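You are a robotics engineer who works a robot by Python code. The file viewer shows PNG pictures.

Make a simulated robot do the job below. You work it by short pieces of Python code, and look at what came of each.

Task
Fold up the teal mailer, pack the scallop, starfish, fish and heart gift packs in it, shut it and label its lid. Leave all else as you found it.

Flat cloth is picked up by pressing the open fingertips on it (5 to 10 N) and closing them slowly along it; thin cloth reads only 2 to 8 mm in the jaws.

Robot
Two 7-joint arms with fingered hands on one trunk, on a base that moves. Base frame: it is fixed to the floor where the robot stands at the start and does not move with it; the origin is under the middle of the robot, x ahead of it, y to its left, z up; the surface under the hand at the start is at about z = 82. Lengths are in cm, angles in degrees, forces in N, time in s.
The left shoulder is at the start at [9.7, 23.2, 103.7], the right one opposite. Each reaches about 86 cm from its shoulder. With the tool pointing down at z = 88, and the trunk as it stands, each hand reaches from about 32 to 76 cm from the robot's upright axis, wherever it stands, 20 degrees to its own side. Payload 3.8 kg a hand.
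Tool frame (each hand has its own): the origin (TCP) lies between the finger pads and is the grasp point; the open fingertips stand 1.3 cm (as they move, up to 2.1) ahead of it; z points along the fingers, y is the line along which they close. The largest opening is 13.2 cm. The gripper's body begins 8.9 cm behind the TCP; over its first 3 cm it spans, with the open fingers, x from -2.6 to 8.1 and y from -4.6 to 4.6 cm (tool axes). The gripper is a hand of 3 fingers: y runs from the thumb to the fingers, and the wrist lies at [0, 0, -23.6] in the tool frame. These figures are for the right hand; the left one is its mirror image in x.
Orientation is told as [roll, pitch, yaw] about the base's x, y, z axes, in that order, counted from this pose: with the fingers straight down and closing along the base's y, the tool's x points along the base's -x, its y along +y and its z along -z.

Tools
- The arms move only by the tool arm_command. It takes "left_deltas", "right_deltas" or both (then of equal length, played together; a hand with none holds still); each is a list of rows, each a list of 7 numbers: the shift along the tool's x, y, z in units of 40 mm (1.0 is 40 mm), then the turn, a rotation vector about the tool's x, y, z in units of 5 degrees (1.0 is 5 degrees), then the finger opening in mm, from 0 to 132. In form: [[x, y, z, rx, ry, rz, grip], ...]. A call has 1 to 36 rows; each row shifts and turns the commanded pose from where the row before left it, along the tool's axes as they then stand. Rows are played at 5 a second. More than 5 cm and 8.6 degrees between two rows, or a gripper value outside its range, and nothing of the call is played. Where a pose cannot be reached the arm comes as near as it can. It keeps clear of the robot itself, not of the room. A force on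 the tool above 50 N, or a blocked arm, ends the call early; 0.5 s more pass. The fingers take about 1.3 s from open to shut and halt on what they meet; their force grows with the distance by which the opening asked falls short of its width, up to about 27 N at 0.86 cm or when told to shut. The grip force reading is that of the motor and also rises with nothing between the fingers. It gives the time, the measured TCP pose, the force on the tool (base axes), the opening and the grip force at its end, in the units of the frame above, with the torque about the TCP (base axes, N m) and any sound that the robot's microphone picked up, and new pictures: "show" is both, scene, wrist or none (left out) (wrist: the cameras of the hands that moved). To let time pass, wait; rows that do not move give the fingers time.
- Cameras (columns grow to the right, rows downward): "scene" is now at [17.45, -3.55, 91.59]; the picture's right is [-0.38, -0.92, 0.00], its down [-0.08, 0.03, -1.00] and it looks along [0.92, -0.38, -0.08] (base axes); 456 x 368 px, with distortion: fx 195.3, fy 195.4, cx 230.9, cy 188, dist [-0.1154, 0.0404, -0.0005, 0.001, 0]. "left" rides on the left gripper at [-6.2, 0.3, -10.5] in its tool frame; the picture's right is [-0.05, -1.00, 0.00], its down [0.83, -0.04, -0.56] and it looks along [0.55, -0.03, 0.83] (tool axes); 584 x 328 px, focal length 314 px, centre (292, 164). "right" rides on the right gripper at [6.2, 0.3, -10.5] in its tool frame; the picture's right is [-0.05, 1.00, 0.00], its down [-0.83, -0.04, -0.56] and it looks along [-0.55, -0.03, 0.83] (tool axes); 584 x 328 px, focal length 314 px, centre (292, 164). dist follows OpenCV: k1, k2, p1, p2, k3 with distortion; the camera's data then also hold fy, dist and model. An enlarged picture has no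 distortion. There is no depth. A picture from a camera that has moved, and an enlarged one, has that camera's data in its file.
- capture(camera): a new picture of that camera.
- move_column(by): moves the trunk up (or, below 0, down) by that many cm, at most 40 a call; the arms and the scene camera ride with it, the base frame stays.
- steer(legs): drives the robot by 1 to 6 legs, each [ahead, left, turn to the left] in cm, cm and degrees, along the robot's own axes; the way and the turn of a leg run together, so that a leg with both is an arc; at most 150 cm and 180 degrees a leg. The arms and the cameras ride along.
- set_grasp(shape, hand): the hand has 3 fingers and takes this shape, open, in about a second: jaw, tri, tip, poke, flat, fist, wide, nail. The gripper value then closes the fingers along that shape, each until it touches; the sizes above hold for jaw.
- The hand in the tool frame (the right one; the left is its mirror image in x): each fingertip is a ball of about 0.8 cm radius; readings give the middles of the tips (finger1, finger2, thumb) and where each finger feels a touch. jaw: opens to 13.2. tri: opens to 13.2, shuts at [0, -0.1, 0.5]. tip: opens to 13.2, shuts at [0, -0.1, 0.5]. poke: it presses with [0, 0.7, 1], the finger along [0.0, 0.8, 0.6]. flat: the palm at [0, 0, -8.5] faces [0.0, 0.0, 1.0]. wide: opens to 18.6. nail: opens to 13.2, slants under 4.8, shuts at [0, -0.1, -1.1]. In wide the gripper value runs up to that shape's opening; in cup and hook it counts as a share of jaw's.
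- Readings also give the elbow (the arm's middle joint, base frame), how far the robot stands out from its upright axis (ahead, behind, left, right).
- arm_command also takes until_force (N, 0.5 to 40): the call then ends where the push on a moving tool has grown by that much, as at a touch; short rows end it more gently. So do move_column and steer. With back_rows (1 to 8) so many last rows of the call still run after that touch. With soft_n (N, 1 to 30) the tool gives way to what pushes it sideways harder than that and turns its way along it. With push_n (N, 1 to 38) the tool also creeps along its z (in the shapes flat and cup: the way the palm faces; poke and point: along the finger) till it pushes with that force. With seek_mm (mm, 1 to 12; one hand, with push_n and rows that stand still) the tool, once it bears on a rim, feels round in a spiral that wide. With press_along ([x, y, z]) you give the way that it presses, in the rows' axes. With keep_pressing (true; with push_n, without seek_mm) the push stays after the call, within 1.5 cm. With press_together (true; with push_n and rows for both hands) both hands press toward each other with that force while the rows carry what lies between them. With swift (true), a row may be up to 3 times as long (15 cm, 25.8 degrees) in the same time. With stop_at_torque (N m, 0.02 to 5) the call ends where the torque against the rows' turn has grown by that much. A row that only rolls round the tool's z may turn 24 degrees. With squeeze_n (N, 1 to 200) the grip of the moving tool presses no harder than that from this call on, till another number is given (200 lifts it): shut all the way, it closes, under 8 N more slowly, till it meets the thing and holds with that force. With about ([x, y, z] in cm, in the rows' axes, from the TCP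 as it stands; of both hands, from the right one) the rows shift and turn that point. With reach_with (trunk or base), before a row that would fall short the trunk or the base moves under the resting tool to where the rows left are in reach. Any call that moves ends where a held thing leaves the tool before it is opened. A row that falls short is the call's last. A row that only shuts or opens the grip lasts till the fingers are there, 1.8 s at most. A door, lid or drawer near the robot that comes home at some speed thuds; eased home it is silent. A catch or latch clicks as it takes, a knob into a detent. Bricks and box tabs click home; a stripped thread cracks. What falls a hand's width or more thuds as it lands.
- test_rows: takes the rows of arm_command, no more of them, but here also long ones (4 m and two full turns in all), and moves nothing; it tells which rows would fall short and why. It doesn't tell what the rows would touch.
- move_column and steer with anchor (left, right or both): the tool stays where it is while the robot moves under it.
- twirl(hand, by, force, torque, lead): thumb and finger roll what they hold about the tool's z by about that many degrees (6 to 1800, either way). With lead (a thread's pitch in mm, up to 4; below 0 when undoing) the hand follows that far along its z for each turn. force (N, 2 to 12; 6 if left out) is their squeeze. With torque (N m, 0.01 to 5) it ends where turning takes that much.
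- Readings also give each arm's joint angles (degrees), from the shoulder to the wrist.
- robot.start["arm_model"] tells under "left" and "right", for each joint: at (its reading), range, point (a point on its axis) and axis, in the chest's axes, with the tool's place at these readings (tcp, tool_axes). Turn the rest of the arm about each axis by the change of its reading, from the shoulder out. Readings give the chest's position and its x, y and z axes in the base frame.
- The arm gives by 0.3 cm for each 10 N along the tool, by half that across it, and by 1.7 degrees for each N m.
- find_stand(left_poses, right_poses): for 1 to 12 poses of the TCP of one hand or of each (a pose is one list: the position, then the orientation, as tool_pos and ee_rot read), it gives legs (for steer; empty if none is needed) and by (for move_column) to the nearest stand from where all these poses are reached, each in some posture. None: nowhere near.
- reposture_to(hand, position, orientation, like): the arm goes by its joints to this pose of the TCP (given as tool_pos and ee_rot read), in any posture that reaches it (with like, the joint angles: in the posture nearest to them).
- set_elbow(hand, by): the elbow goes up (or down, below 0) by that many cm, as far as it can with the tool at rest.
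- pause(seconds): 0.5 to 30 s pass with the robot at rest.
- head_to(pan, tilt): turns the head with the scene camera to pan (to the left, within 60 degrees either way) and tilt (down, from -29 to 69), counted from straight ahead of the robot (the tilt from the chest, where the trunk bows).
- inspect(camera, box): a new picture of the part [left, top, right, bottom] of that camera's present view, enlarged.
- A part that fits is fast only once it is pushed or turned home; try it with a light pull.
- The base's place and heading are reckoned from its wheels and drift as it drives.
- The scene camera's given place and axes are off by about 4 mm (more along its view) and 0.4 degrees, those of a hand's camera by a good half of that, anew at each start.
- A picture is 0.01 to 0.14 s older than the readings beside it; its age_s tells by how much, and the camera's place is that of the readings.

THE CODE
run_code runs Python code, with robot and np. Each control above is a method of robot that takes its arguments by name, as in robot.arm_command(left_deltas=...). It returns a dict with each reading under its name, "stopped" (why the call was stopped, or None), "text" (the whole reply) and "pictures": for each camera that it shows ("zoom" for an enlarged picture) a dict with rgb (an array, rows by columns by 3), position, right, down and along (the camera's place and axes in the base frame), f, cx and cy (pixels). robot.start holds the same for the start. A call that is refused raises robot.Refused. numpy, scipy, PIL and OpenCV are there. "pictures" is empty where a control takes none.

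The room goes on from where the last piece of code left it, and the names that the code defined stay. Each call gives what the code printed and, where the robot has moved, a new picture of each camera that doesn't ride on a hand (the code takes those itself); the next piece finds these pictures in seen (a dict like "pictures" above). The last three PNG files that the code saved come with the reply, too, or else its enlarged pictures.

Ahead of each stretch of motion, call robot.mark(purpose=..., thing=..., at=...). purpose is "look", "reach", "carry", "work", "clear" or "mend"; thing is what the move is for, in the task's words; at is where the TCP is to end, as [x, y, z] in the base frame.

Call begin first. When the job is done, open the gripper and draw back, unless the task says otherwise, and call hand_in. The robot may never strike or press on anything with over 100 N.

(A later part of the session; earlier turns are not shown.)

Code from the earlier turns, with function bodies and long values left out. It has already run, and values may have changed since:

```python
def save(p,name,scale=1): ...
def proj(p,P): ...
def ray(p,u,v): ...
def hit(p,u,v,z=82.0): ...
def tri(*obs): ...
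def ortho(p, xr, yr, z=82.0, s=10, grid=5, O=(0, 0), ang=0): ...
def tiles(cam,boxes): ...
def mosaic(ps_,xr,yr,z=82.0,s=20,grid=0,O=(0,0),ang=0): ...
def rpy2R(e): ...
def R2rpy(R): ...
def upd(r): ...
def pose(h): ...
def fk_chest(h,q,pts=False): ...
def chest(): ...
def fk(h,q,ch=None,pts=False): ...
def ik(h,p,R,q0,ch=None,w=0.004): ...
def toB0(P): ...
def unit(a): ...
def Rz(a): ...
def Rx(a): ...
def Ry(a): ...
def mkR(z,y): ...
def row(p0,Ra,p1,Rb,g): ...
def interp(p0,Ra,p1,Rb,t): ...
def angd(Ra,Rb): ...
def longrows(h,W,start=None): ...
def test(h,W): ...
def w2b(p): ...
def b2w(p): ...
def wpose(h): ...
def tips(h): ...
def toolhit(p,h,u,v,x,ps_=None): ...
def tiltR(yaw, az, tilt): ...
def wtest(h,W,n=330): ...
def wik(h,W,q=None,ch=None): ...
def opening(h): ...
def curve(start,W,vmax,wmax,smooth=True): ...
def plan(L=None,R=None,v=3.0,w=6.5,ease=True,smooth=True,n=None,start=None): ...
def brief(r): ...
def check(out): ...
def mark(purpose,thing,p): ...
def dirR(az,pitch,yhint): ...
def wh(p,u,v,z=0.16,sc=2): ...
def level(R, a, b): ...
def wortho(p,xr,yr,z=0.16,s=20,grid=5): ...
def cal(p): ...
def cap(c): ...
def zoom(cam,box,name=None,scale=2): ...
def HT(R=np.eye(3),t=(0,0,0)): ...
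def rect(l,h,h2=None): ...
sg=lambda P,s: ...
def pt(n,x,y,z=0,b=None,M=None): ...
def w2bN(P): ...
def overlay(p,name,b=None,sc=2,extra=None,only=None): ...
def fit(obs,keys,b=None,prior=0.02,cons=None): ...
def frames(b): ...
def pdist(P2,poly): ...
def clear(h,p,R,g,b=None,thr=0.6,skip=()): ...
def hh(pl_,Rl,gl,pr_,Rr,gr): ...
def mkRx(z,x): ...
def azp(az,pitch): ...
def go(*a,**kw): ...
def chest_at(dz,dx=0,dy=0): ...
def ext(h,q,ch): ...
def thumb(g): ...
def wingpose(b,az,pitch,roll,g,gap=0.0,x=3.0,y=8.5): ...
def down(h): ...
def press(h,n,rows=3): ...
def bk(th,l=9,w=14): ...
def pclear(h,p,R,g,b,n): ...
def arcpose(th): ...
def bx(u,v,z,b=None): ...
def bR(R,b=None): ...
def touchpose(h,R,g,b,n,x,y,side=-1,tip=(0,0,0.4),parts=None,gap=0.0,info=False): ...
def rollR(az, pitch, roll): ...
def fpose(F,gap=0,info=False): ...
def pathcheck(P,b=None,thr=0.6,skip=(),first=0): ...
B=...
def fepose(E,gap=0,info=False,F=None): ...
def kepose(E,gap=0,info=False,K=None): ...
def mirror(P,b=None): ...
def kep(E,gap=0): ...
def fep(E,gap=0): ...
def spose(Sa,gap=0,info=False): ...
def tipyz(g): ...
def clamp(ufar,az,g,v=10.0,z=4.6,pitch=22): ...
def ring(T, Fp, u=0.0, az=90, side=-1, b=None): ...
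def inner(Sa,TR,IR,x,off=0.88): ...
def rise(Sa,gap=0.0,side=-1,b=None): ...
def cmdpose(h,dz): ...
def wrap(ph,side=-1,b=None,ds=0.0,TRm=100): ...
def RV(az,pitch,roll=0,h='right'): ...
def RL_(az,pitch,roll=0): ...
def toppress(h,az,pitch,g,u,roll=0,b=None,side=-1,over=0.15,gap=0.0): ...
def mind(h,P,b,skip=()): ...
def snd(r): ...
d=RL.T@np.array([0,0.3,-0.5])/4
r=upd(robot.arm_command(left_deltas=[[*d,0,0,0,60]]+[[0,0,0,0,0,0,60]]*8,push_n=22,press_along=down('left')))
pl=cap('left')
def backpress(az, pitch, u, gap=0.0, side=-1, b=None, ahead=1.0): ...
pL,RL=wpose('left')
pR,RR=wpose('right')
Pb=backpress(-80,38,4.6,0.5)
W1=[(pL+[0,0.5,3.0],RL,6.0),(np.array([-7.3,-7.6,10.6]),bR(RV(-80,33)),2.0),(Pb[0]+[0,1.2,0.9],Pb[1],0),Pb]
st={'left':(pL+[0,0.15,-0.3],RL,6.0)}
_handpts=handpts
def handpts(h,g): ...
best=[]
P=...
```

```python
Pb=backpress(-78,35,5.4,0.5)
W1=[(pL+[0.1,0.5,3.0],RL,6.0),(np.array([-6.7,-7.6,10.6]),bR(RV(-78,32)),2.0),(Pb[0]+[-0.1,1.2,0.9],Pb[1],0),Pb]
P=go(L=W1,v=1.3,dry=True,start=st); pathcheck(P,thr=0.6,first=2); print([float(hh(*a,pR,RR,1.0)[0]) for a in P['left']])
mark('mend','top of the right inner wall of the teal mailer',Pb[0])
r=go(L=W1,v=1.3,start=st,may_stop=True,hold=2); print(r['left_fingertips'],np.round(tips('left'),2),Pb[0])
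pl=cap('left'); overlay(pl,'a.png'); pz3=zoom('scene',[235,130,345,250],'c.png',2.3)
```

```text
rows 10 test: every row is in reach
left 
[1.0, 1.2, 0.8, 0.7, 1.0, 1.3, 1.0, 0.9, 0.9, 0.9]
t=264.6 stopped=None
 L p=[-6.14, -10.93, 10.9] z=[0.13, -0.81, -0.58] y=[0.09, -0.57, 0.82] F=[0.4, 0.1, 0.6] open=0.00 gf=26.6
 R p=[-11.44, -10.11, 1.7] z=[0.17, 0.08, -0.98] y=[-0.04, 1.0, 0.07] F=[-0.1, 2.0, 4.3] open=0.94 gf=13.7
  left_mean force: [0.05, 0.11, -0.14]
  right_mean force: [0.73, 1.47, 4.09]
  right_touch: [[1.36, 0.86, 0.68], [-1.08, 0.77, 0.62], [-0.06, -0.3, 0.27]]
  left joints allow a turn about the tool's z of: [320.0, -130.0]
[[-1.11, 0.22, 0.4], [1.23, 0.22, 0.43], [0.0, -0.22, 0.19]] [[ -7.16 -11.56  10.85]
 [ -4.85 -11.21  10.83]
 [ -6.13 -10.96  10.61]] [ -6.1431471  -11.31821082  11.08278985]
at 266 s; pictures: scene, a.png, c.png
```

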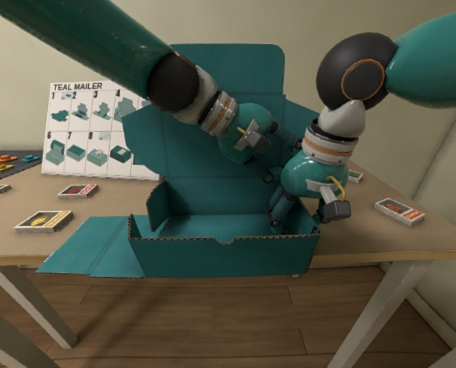

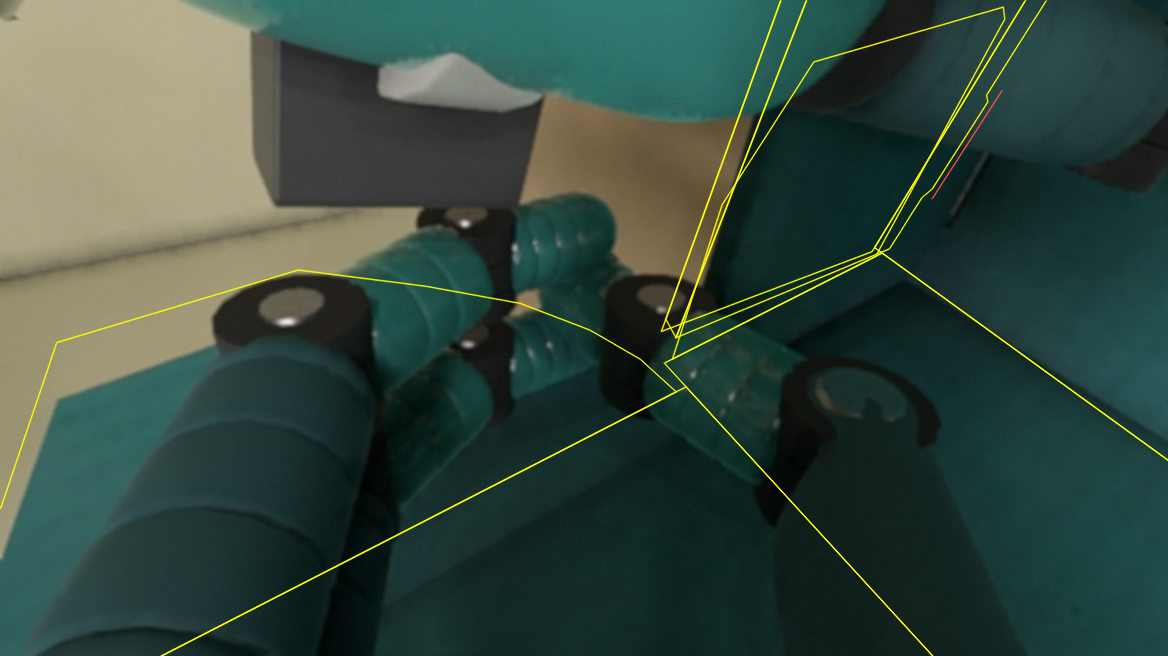

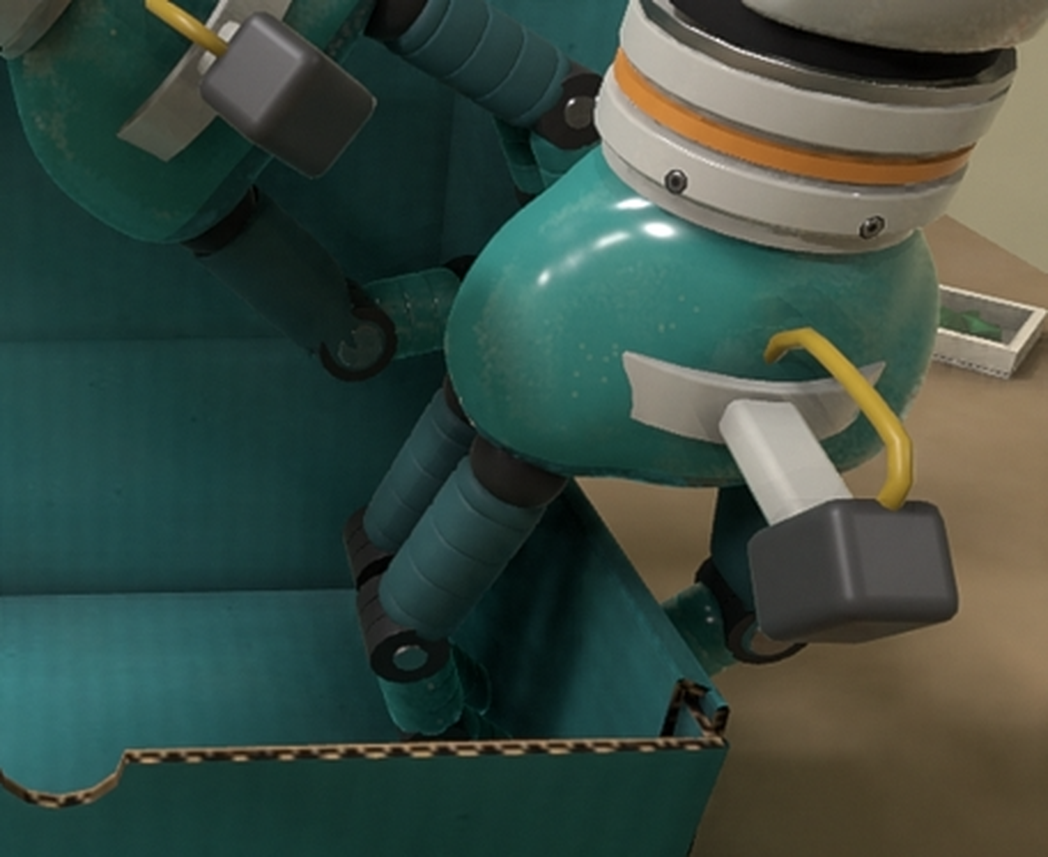

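```python
pa=zoom('scene',[100,170,340,290],'a.png',3)
pz1=zoom('left',[400,40,560,170],'b.png',1.8)
```

```text
at 269 s; pictures: a.png, b.png
```

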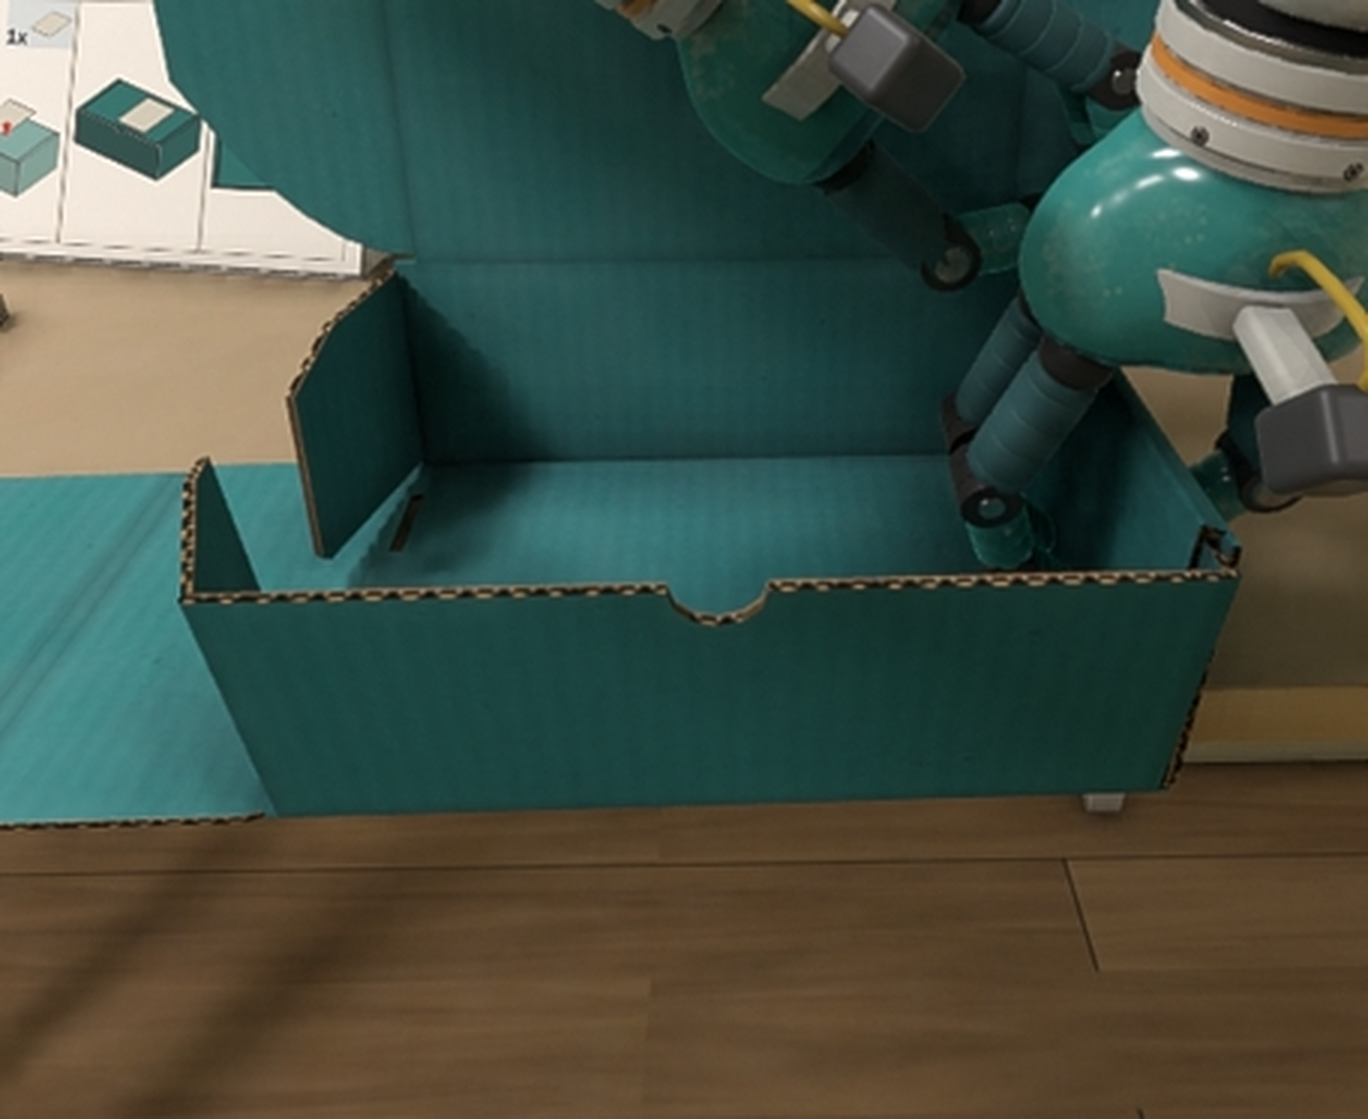

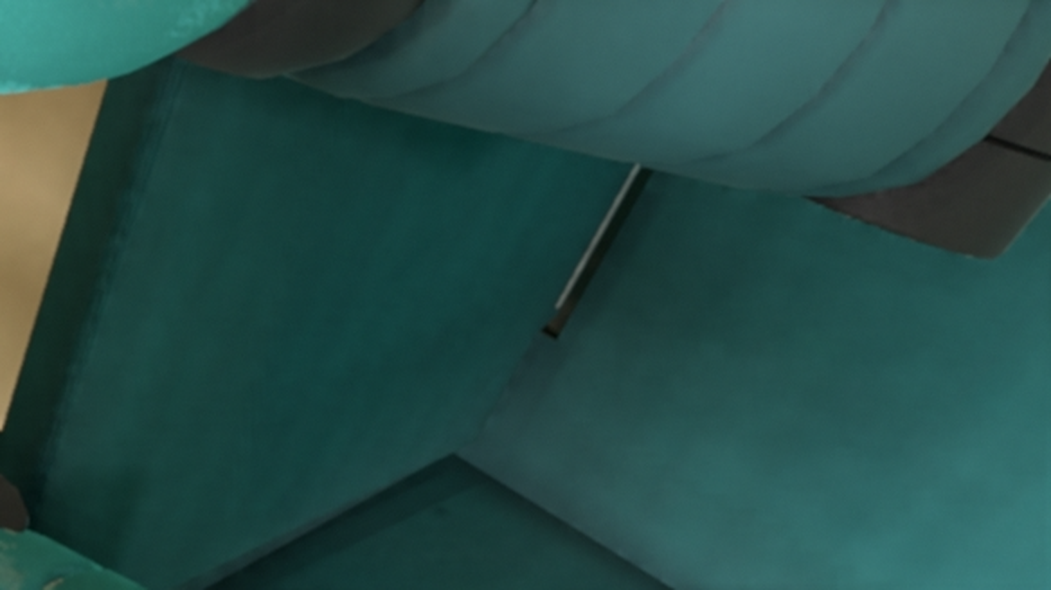

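```python
obs=[(pa,3,[('F',8.1,11.5,1238,576),('F',0,11.5,1164,788),('F',8.1,-11.5,180,601),('F',0,-11.5,274,816),('K',0,11.37,424,464),('K',8.2,11.37,394,260),('KL',7,-0.65,324,555),('FL',7,6.4,205,460),('base',5.4,11.05,417,496),('base',2.4,11.05,396,550)]),
(pz1,1.8,[('base',5.4,-10.85,558,338)])]
b2=fit(obs,['u','v','yaw','F','K','FL','KL'],dict(B,yaw=2))
B.update(b2); overlay(pl,'a.png'); 
for uv in ((175,65),(100,310),(40,500)): print('inner corner',wh(pz1,*uv,8.65,1.8))
for uv in ((107,80),(5,425)): print('outer corner',wh(pz1,*uv,8.5,1.8))
print(bx(5.4,-10.85,8.7),bx(5.4,-11.65,8.7))
print(clear('left',*wpose('left'),0,B,1.5))
```

```text
{'u': -11.97, 'v': 1.22, 'yaw': 2.29, 'F': 83.32, 'K': 83.29, 'FL': 67.7, 'KL': 79.07} res [0.04 0.27 0.07 0.16 0.05 0.1  0.03 0.04 0.09 0.11 0.22]
inner corner [-9.99 -9.72  8.65]
inner corner [-8.09 -9.61  8.65]
inner corner [-6.26 -9.52  8.65]
outer corner [ -9.59 -10.35   8.5 ]
outer corner [ -6.52 -10.23   8.5 ]
[-6.13805154 -9.40683515  8.7       ] [ -6.1061396  -10.20619841   8.7       ]
LID:bar+ 0.5 KR:thd+ 0.9 WR:f2T+ 1.0 SR:thd+ 0.8 TR:thd- 0.5 IR:thd- 0.5
at 269 s; pictures: a.png
```

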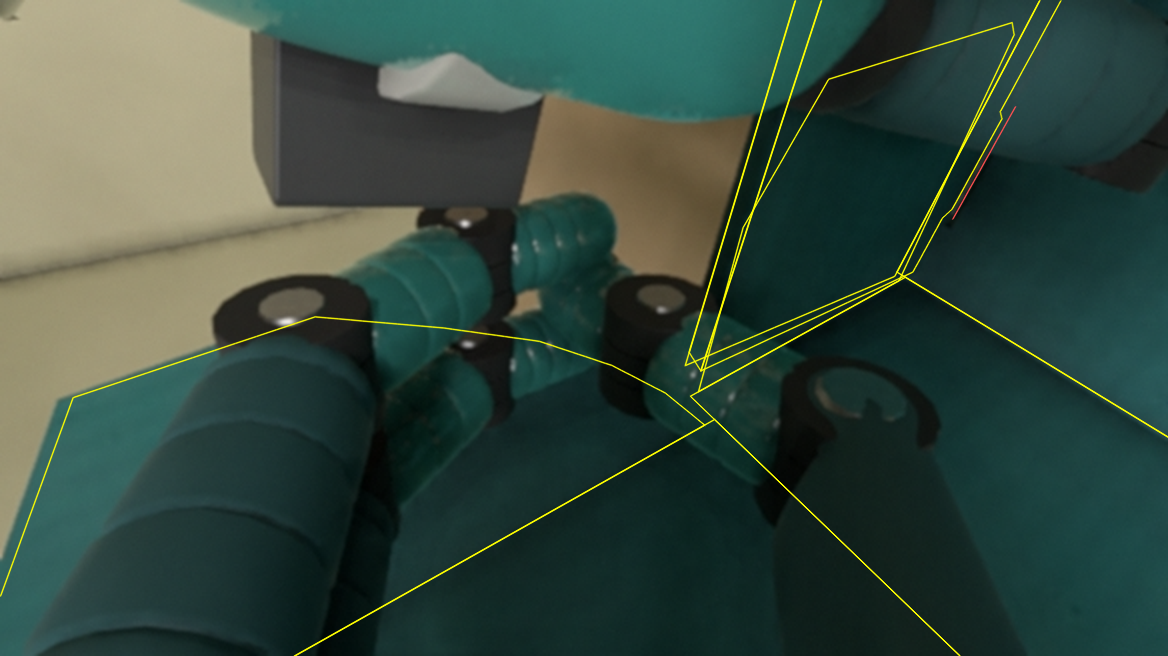

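```python
pL,RL=wpose('left'); d=RL.T@np.array([-0.05,-0.15,-0.3])/4
mark('work','top of the right inner wall of the teal mailer',pL+[0,-0.15,-1.2])
r=upd(robot.arm_command(left_deltas=[[*d,0,0,0,0]]+[[0,0,0,0,0,0,0]]*7,push_n=24,press_along=down('left'))); brief(r); print(r['left_fingertips'],snd(r))
pl=cap('left'); save(pl,'a.png',2); pz1=zoom('left',[400,40,560,170],'b.png',1.8); pz3=zoom('scene',[265,195,335,250],'c.png',2.3)
```

```text
t=271.5 stopped=None
 L p=[-6.18, -11.11, 9.11] z=[0.13, -0.81, -0.58] y=[0.09, -0.57, 0.82] F=[-4.7, 3.5, 24.2] open=0.00 gf=27.2
 R p=[-11.46, -10.13, 1.69] z=[0.17, 0.08, -0.98] y=[-0.04, 1.0, 0.07] F=[2.5, 0.2, 5.1] open=0.93 gf=13.4
  left_mean force: [-1.56, 3.43, 17.89]
  left_touch: [None, None, [-0.12, -1.3, -0.89]]
  right_mean force: [2.32, -0.56, 4.93]
  right_touch: [[1.39, 0.88, 0.85], [-1.18, 0.69, 0.48], [-0.04, -0.28, 0.25]]
  left joints allow a turn about the tool's z of: [310.0, -130.0]
[[-1.19, 0.29, 0.41], [1.26, 0.37, 0.39], [-0.01, 0.56, -0.13]] []
at 274 s; pictures: scene, a.png, b.png, c.png
```

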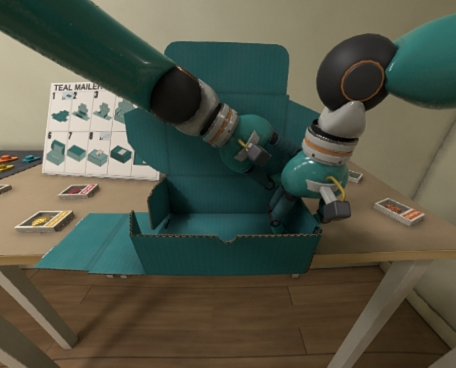

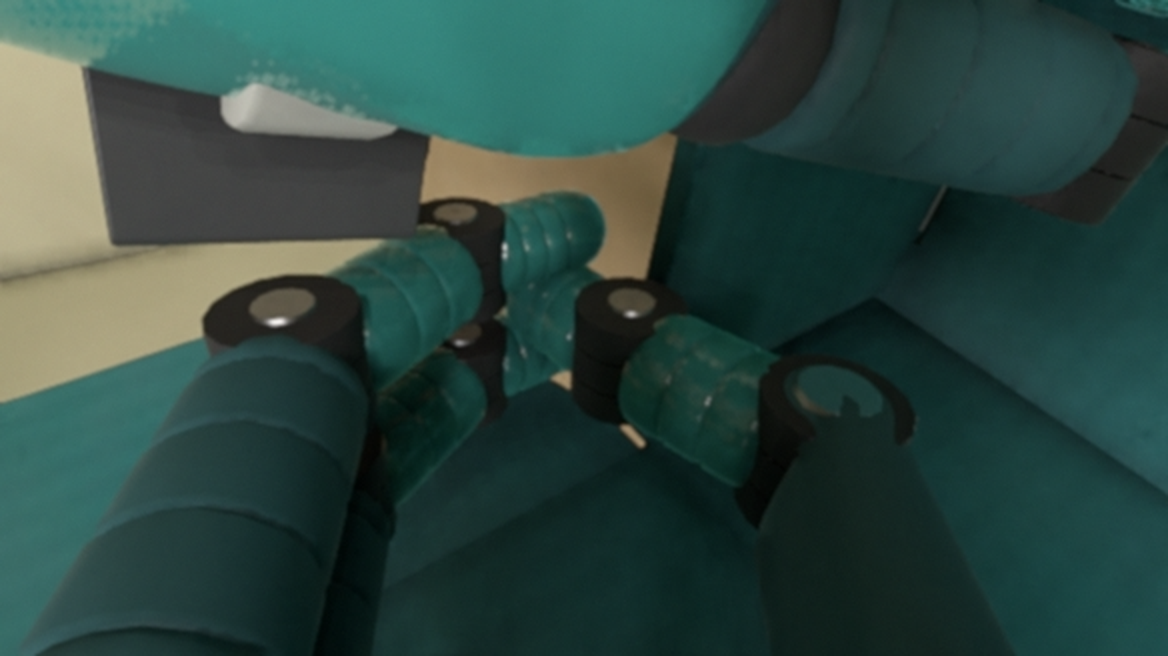

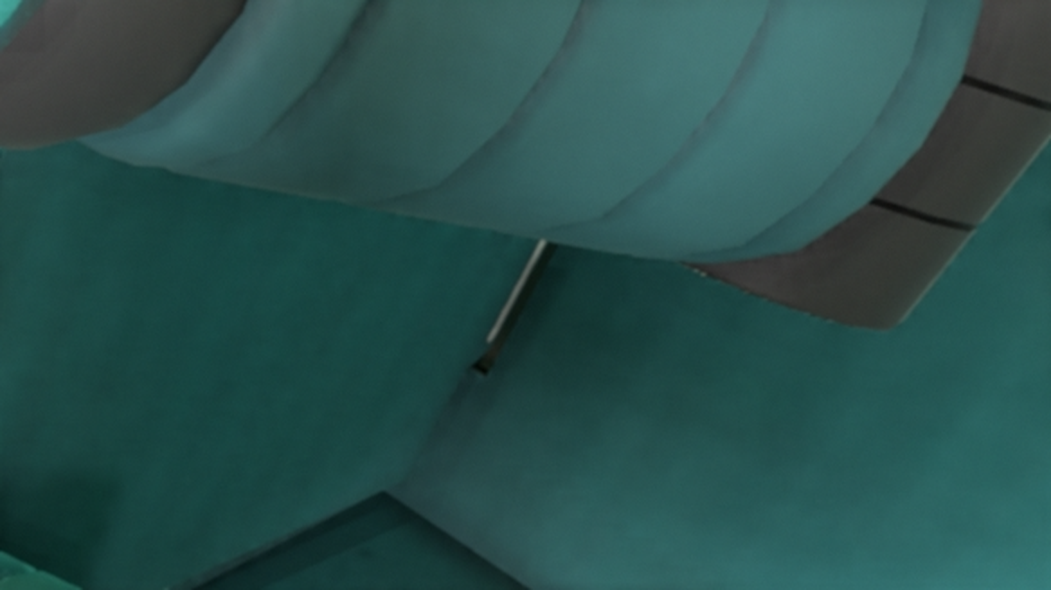

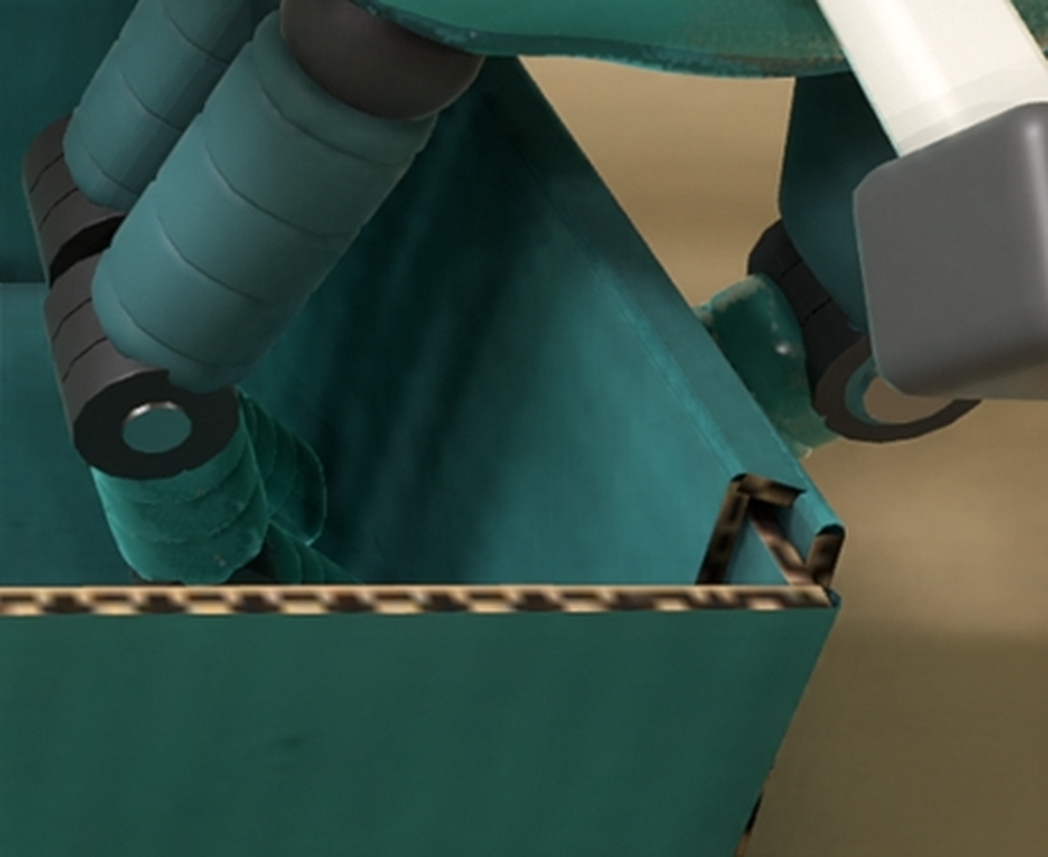

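```python
pa=zoom('scene',[100,170,340,290]); overlay(pa,'a.png',sc=3)
pz1=zoom('left',[440,85,500,135],'b.png',1.8); pz3=zoom('scene',[303,220,331,243],'c.png',2.3)
```

```text
at 277 s; pictures: a.png, b.png, c.png
```

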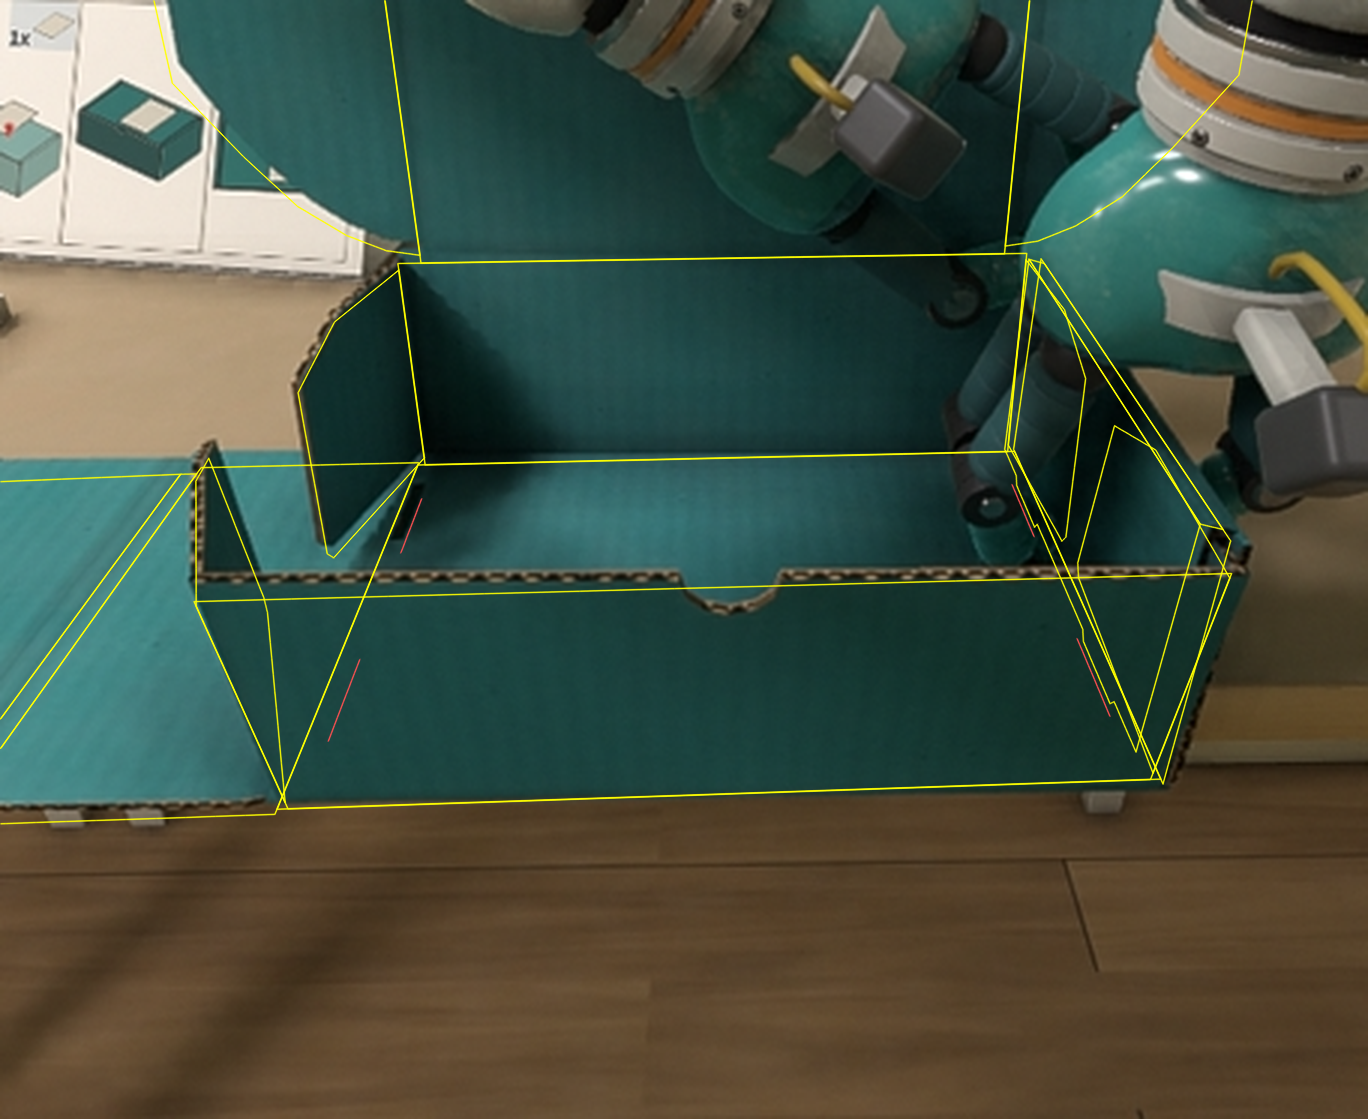

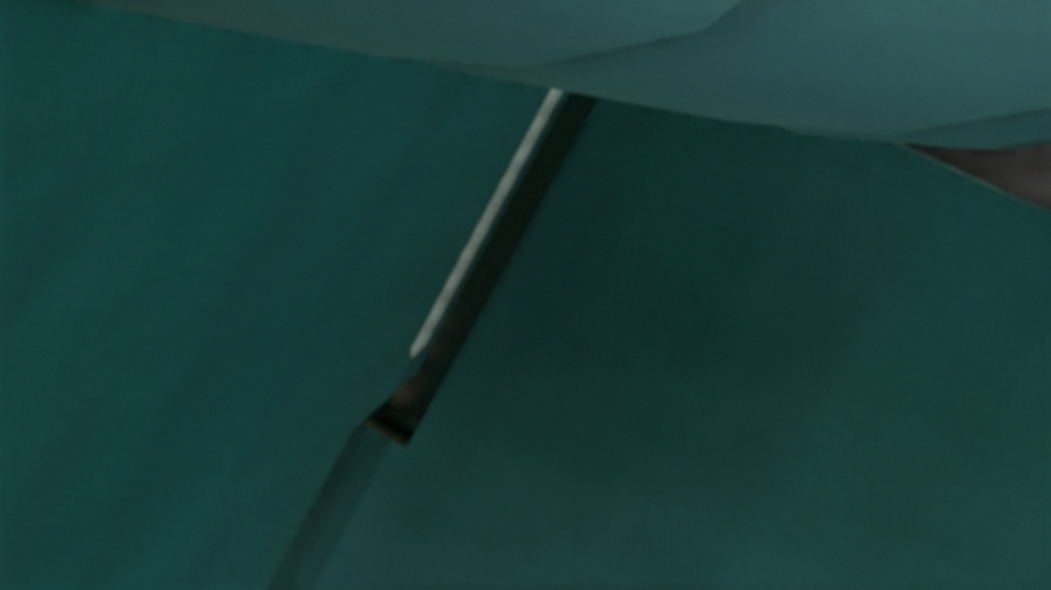

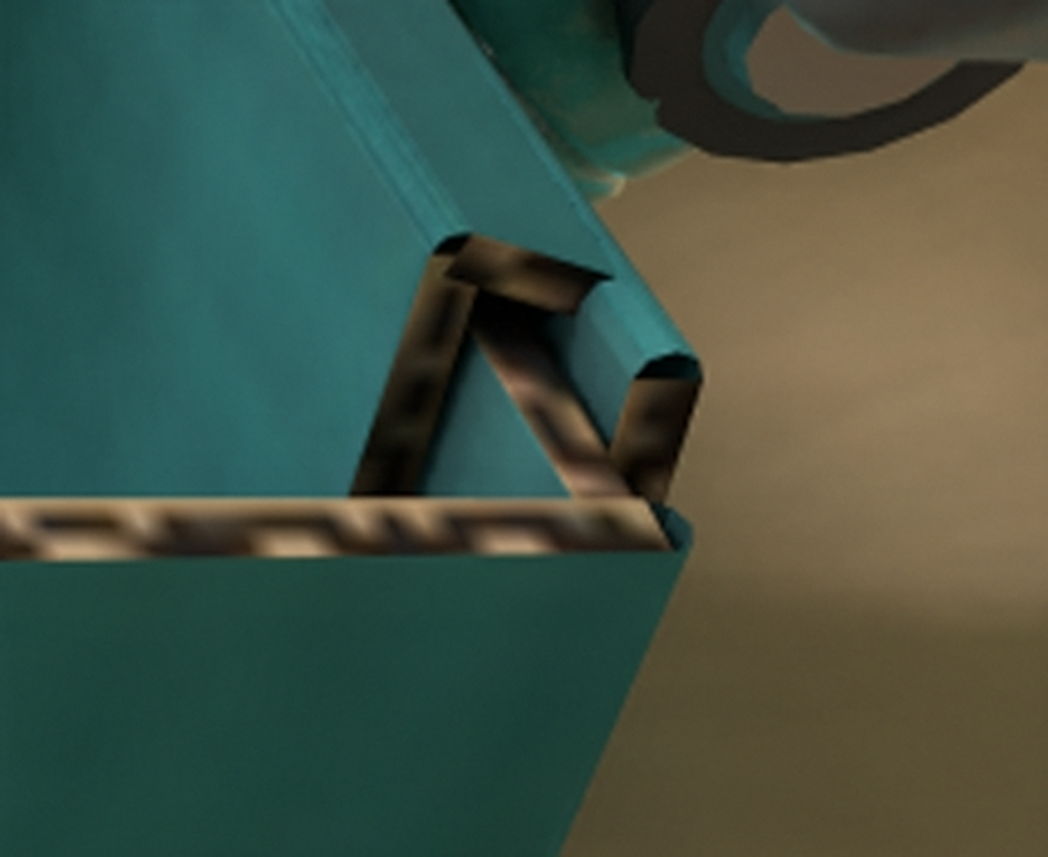

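```python
pL,RL=wpose('left'); d=RL.T@np.array([0,0,0.62])/4
mark('work','top of the right inner wall of the teal mailer',pL+[0,0,1.0])
r=upd(robot.arm_command(left_deltas=[[*d,0,0,0,0]]*3)); brief(r)
r=upd(robot.arm_command(right_deltas=[[0,0,0,0,0,0,5]]*3,squeeze_n=3)); brief(r); print(r['right_fingertips'],snd(r))
pz1=zoom('left',[440,75,510,135],'b.png',1.8); pz3=zoom('scene',[303,220,331,243],'c.png',2.3)
```

```text
t=279.4 stopped=None
 L p=[-6.1, -11.06, 9.91] z=[0.13, -0.81, -0.58] y=[0.09, -0.57, 0.82] F=[-0.2, 0.7, 0.2] open=0.00 gf=26.8
 R p=[-11.51, -10.18, 1.71] z=[0.17, 0.08, -0.98] y=[-0.04, 1.0, 0.07] F=[0.1, 0.3, 2.1] open=0.99 gf=13.8
  right_touch: [[1.35, 0.77, 0.67], [-1.2, 0.6, 0.56], [-0.01, -0.3, 0.37]]
  left joints allow a turn about the tool's z of: [320.0, -130.0]
t=280.7 stopped=None
 L p=[-6.24, -11.14, 9.67] z=[0.13, -0.81, -0.58] y=[0.09, -0.57, 0.82] F=[-0.5, -0.8, -0.2] open=0.00 gf=27.3
 R p=[-11.52, -10.16, 1.72] z=[0.17, 0.08, -0.98] y=[-0.04, 1.0, 0.07] F=[-0.0, -0.2, 4.0] open=1.11 gf=2.8
  left_mean force: [0.03, 0.12, -0.05]
  right_mean force: [0.55, 0.06, 3.28]
  right_touch: [[1.49, 0.83, 0.74], [-1.24, 0.58, 0.51], [-0.04, -0.32, 0.27]]
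  right joints allow a turn about the tool's z of: [220.0, -160.0]
[[1.18, 1.21, 0.29], [-1.27, 1.32, 0.46], [-0.01, -1.18, 0.32]] []
at 282 s; pictures: scene, b.png, c.png
```

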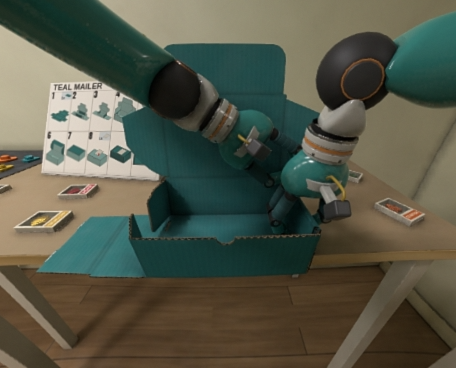

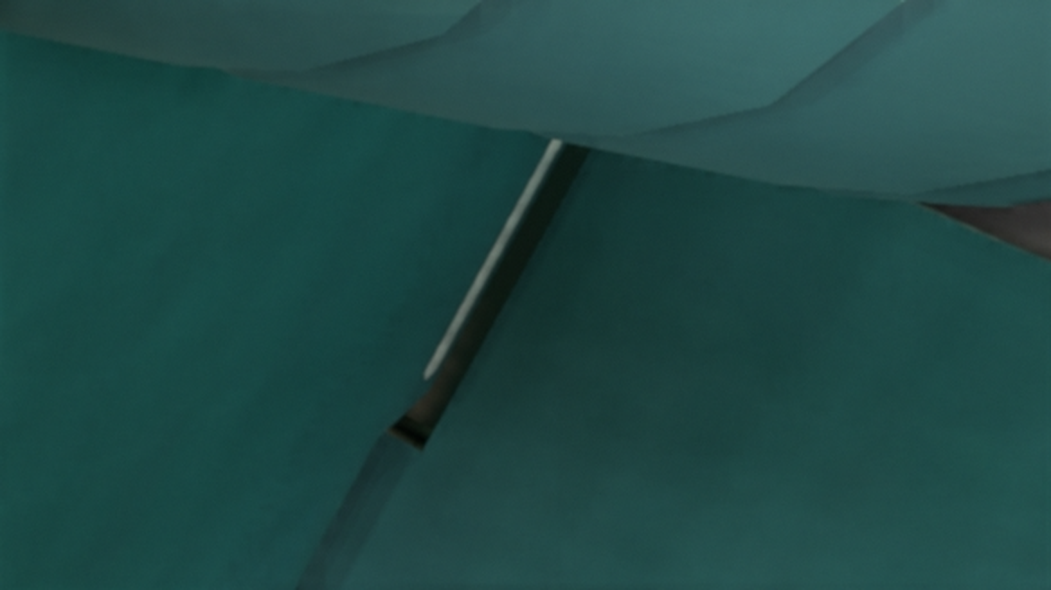

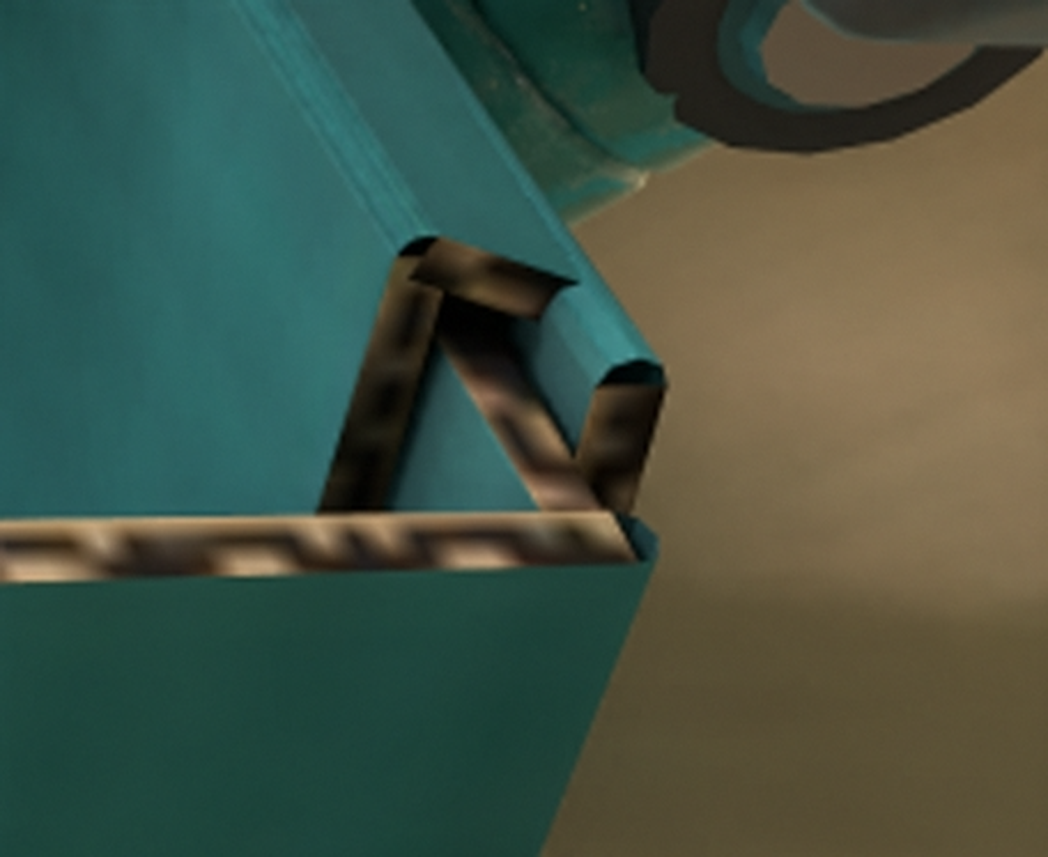

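```python
r=upd(robot.arm_command(left_deltas=[[0,0,0,0,0,0,0]]*7,push_n=26,press_along=down('left'))); brief(r); print(r['left_fingertips'],snd(r))
pz1=zoom('left',[440,75,510,135],'b.png',1.8); pz3=zoom('scene',[303,220,331,243],'c.png',2.3)
```

```text
t=285.8 stopped=None
 L p=[-6.26, -11.0, 8.91] z=[0.13, -0.8, -0.58] y=[0.09, -0.57, 0.81] F=[-2.5, 3.4, 24.1] open=0.00 gf=26.6
 R p=[-11.59, -10.11, 1.76] z=[0.17, 0.08, -0.98] y=[-0.04, 1.0, 0.07] F=[2.7, -1.2, 7.1] open=0.90 gf=2.7
  left_mean force: [-2.09, 3.34, 18.94]
  left_touch: [None, None, [-0.1, -1.07, -0.9]]
  right_mean force: [2.19, -1.14, 6.41]
  right_touch: [[1.56, 0.92, 0.98], [-1.27, 0.47, 0.5], [-0.05, -0.43, 0.41]]
  left joints allow a turn about the tool's z of: [310.0, -130.0]
[[-1.22, 0.49, 0.53], [1.18, 0.52, 0.48], [0.0, 0.61, -0.1]] []
at 287 s; pictures: scene, b.png, c.png
```

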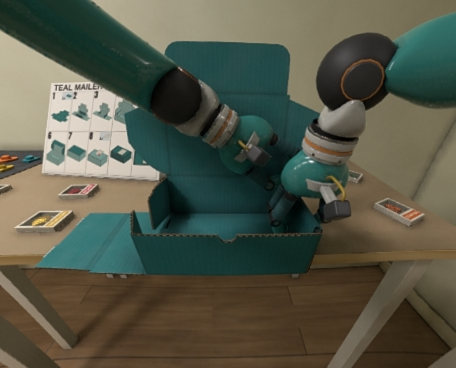

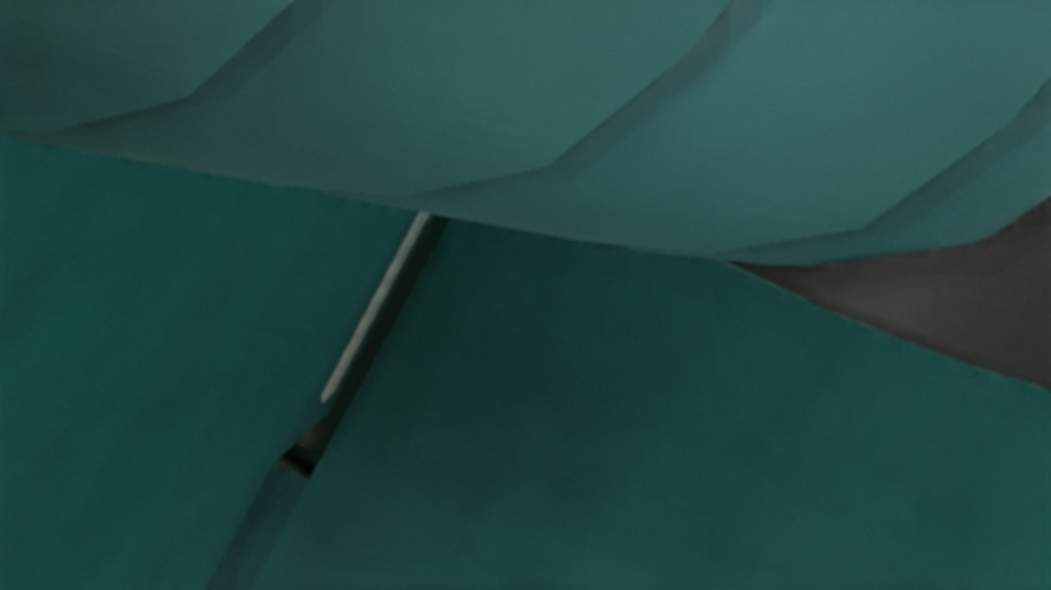

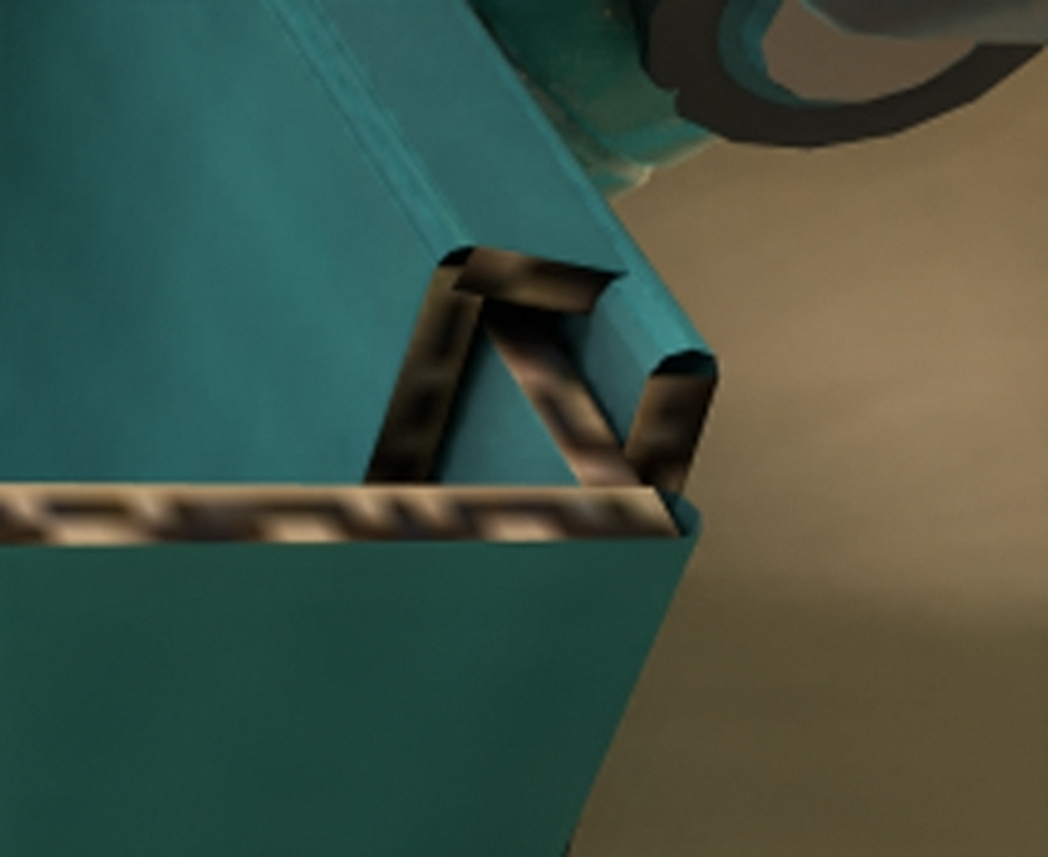

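```python
pL,RL=wpose('left'); d=RL.T@np.array([0,0.12,0])/4
r=upd(robot.arm_command(left_deltas=[[*d,0,0,0,0]]*2+[[0,0,0,0,0,0,0]]*5,push_n=36,press_along=down('left'))); brief(r); print(r['left_fingertips'],snd(r))
pz1=zoom('left',[440,75,510,135],'b.png',1.8); pz3=zoom('scene',[303,220,331,243],'c.png',2.3); pl=cap('left'); save(pl,'a.png',2)
```

```text
t=290.7 stopped=None
 L p=[-6.24, -10.99, 8.74] z=[0.14, -0.81, -0.58] y=[0.09, -0.57, 0.82] F=[-4.1, 2.3, 37.4] open=0.00 gf=26.9
 R p=[-11.71, -10.15, 1.78] z=[0.17, 0.08, -0.98] y=[-0.04, 1.0, 0.07] F=[3.6, -0.4, 6.2] open=0.87 gf=3.0
  left_mean force: [-4.33, 4.68, 35.21]
  left_touch: [None, None, [-0.05, -0.01, -0.3]]
  right_mean force: [3.23, -1.66, 5.43]
  right_touch: [[1.47, 0.91, 1.08], None, [0.04, -0.38, 0.37]]
  left joints allow a turn about the tool's z of: [310.0, -130.0]
  heard: click, click
[[-1.22, 0.75, 0.63], [1.25, 0.82, 0.78], [0.0, 1.13, -0.35]] ['heard: click, click']
at 293 s; pictures: scene, b.png, c.png, a.png
```

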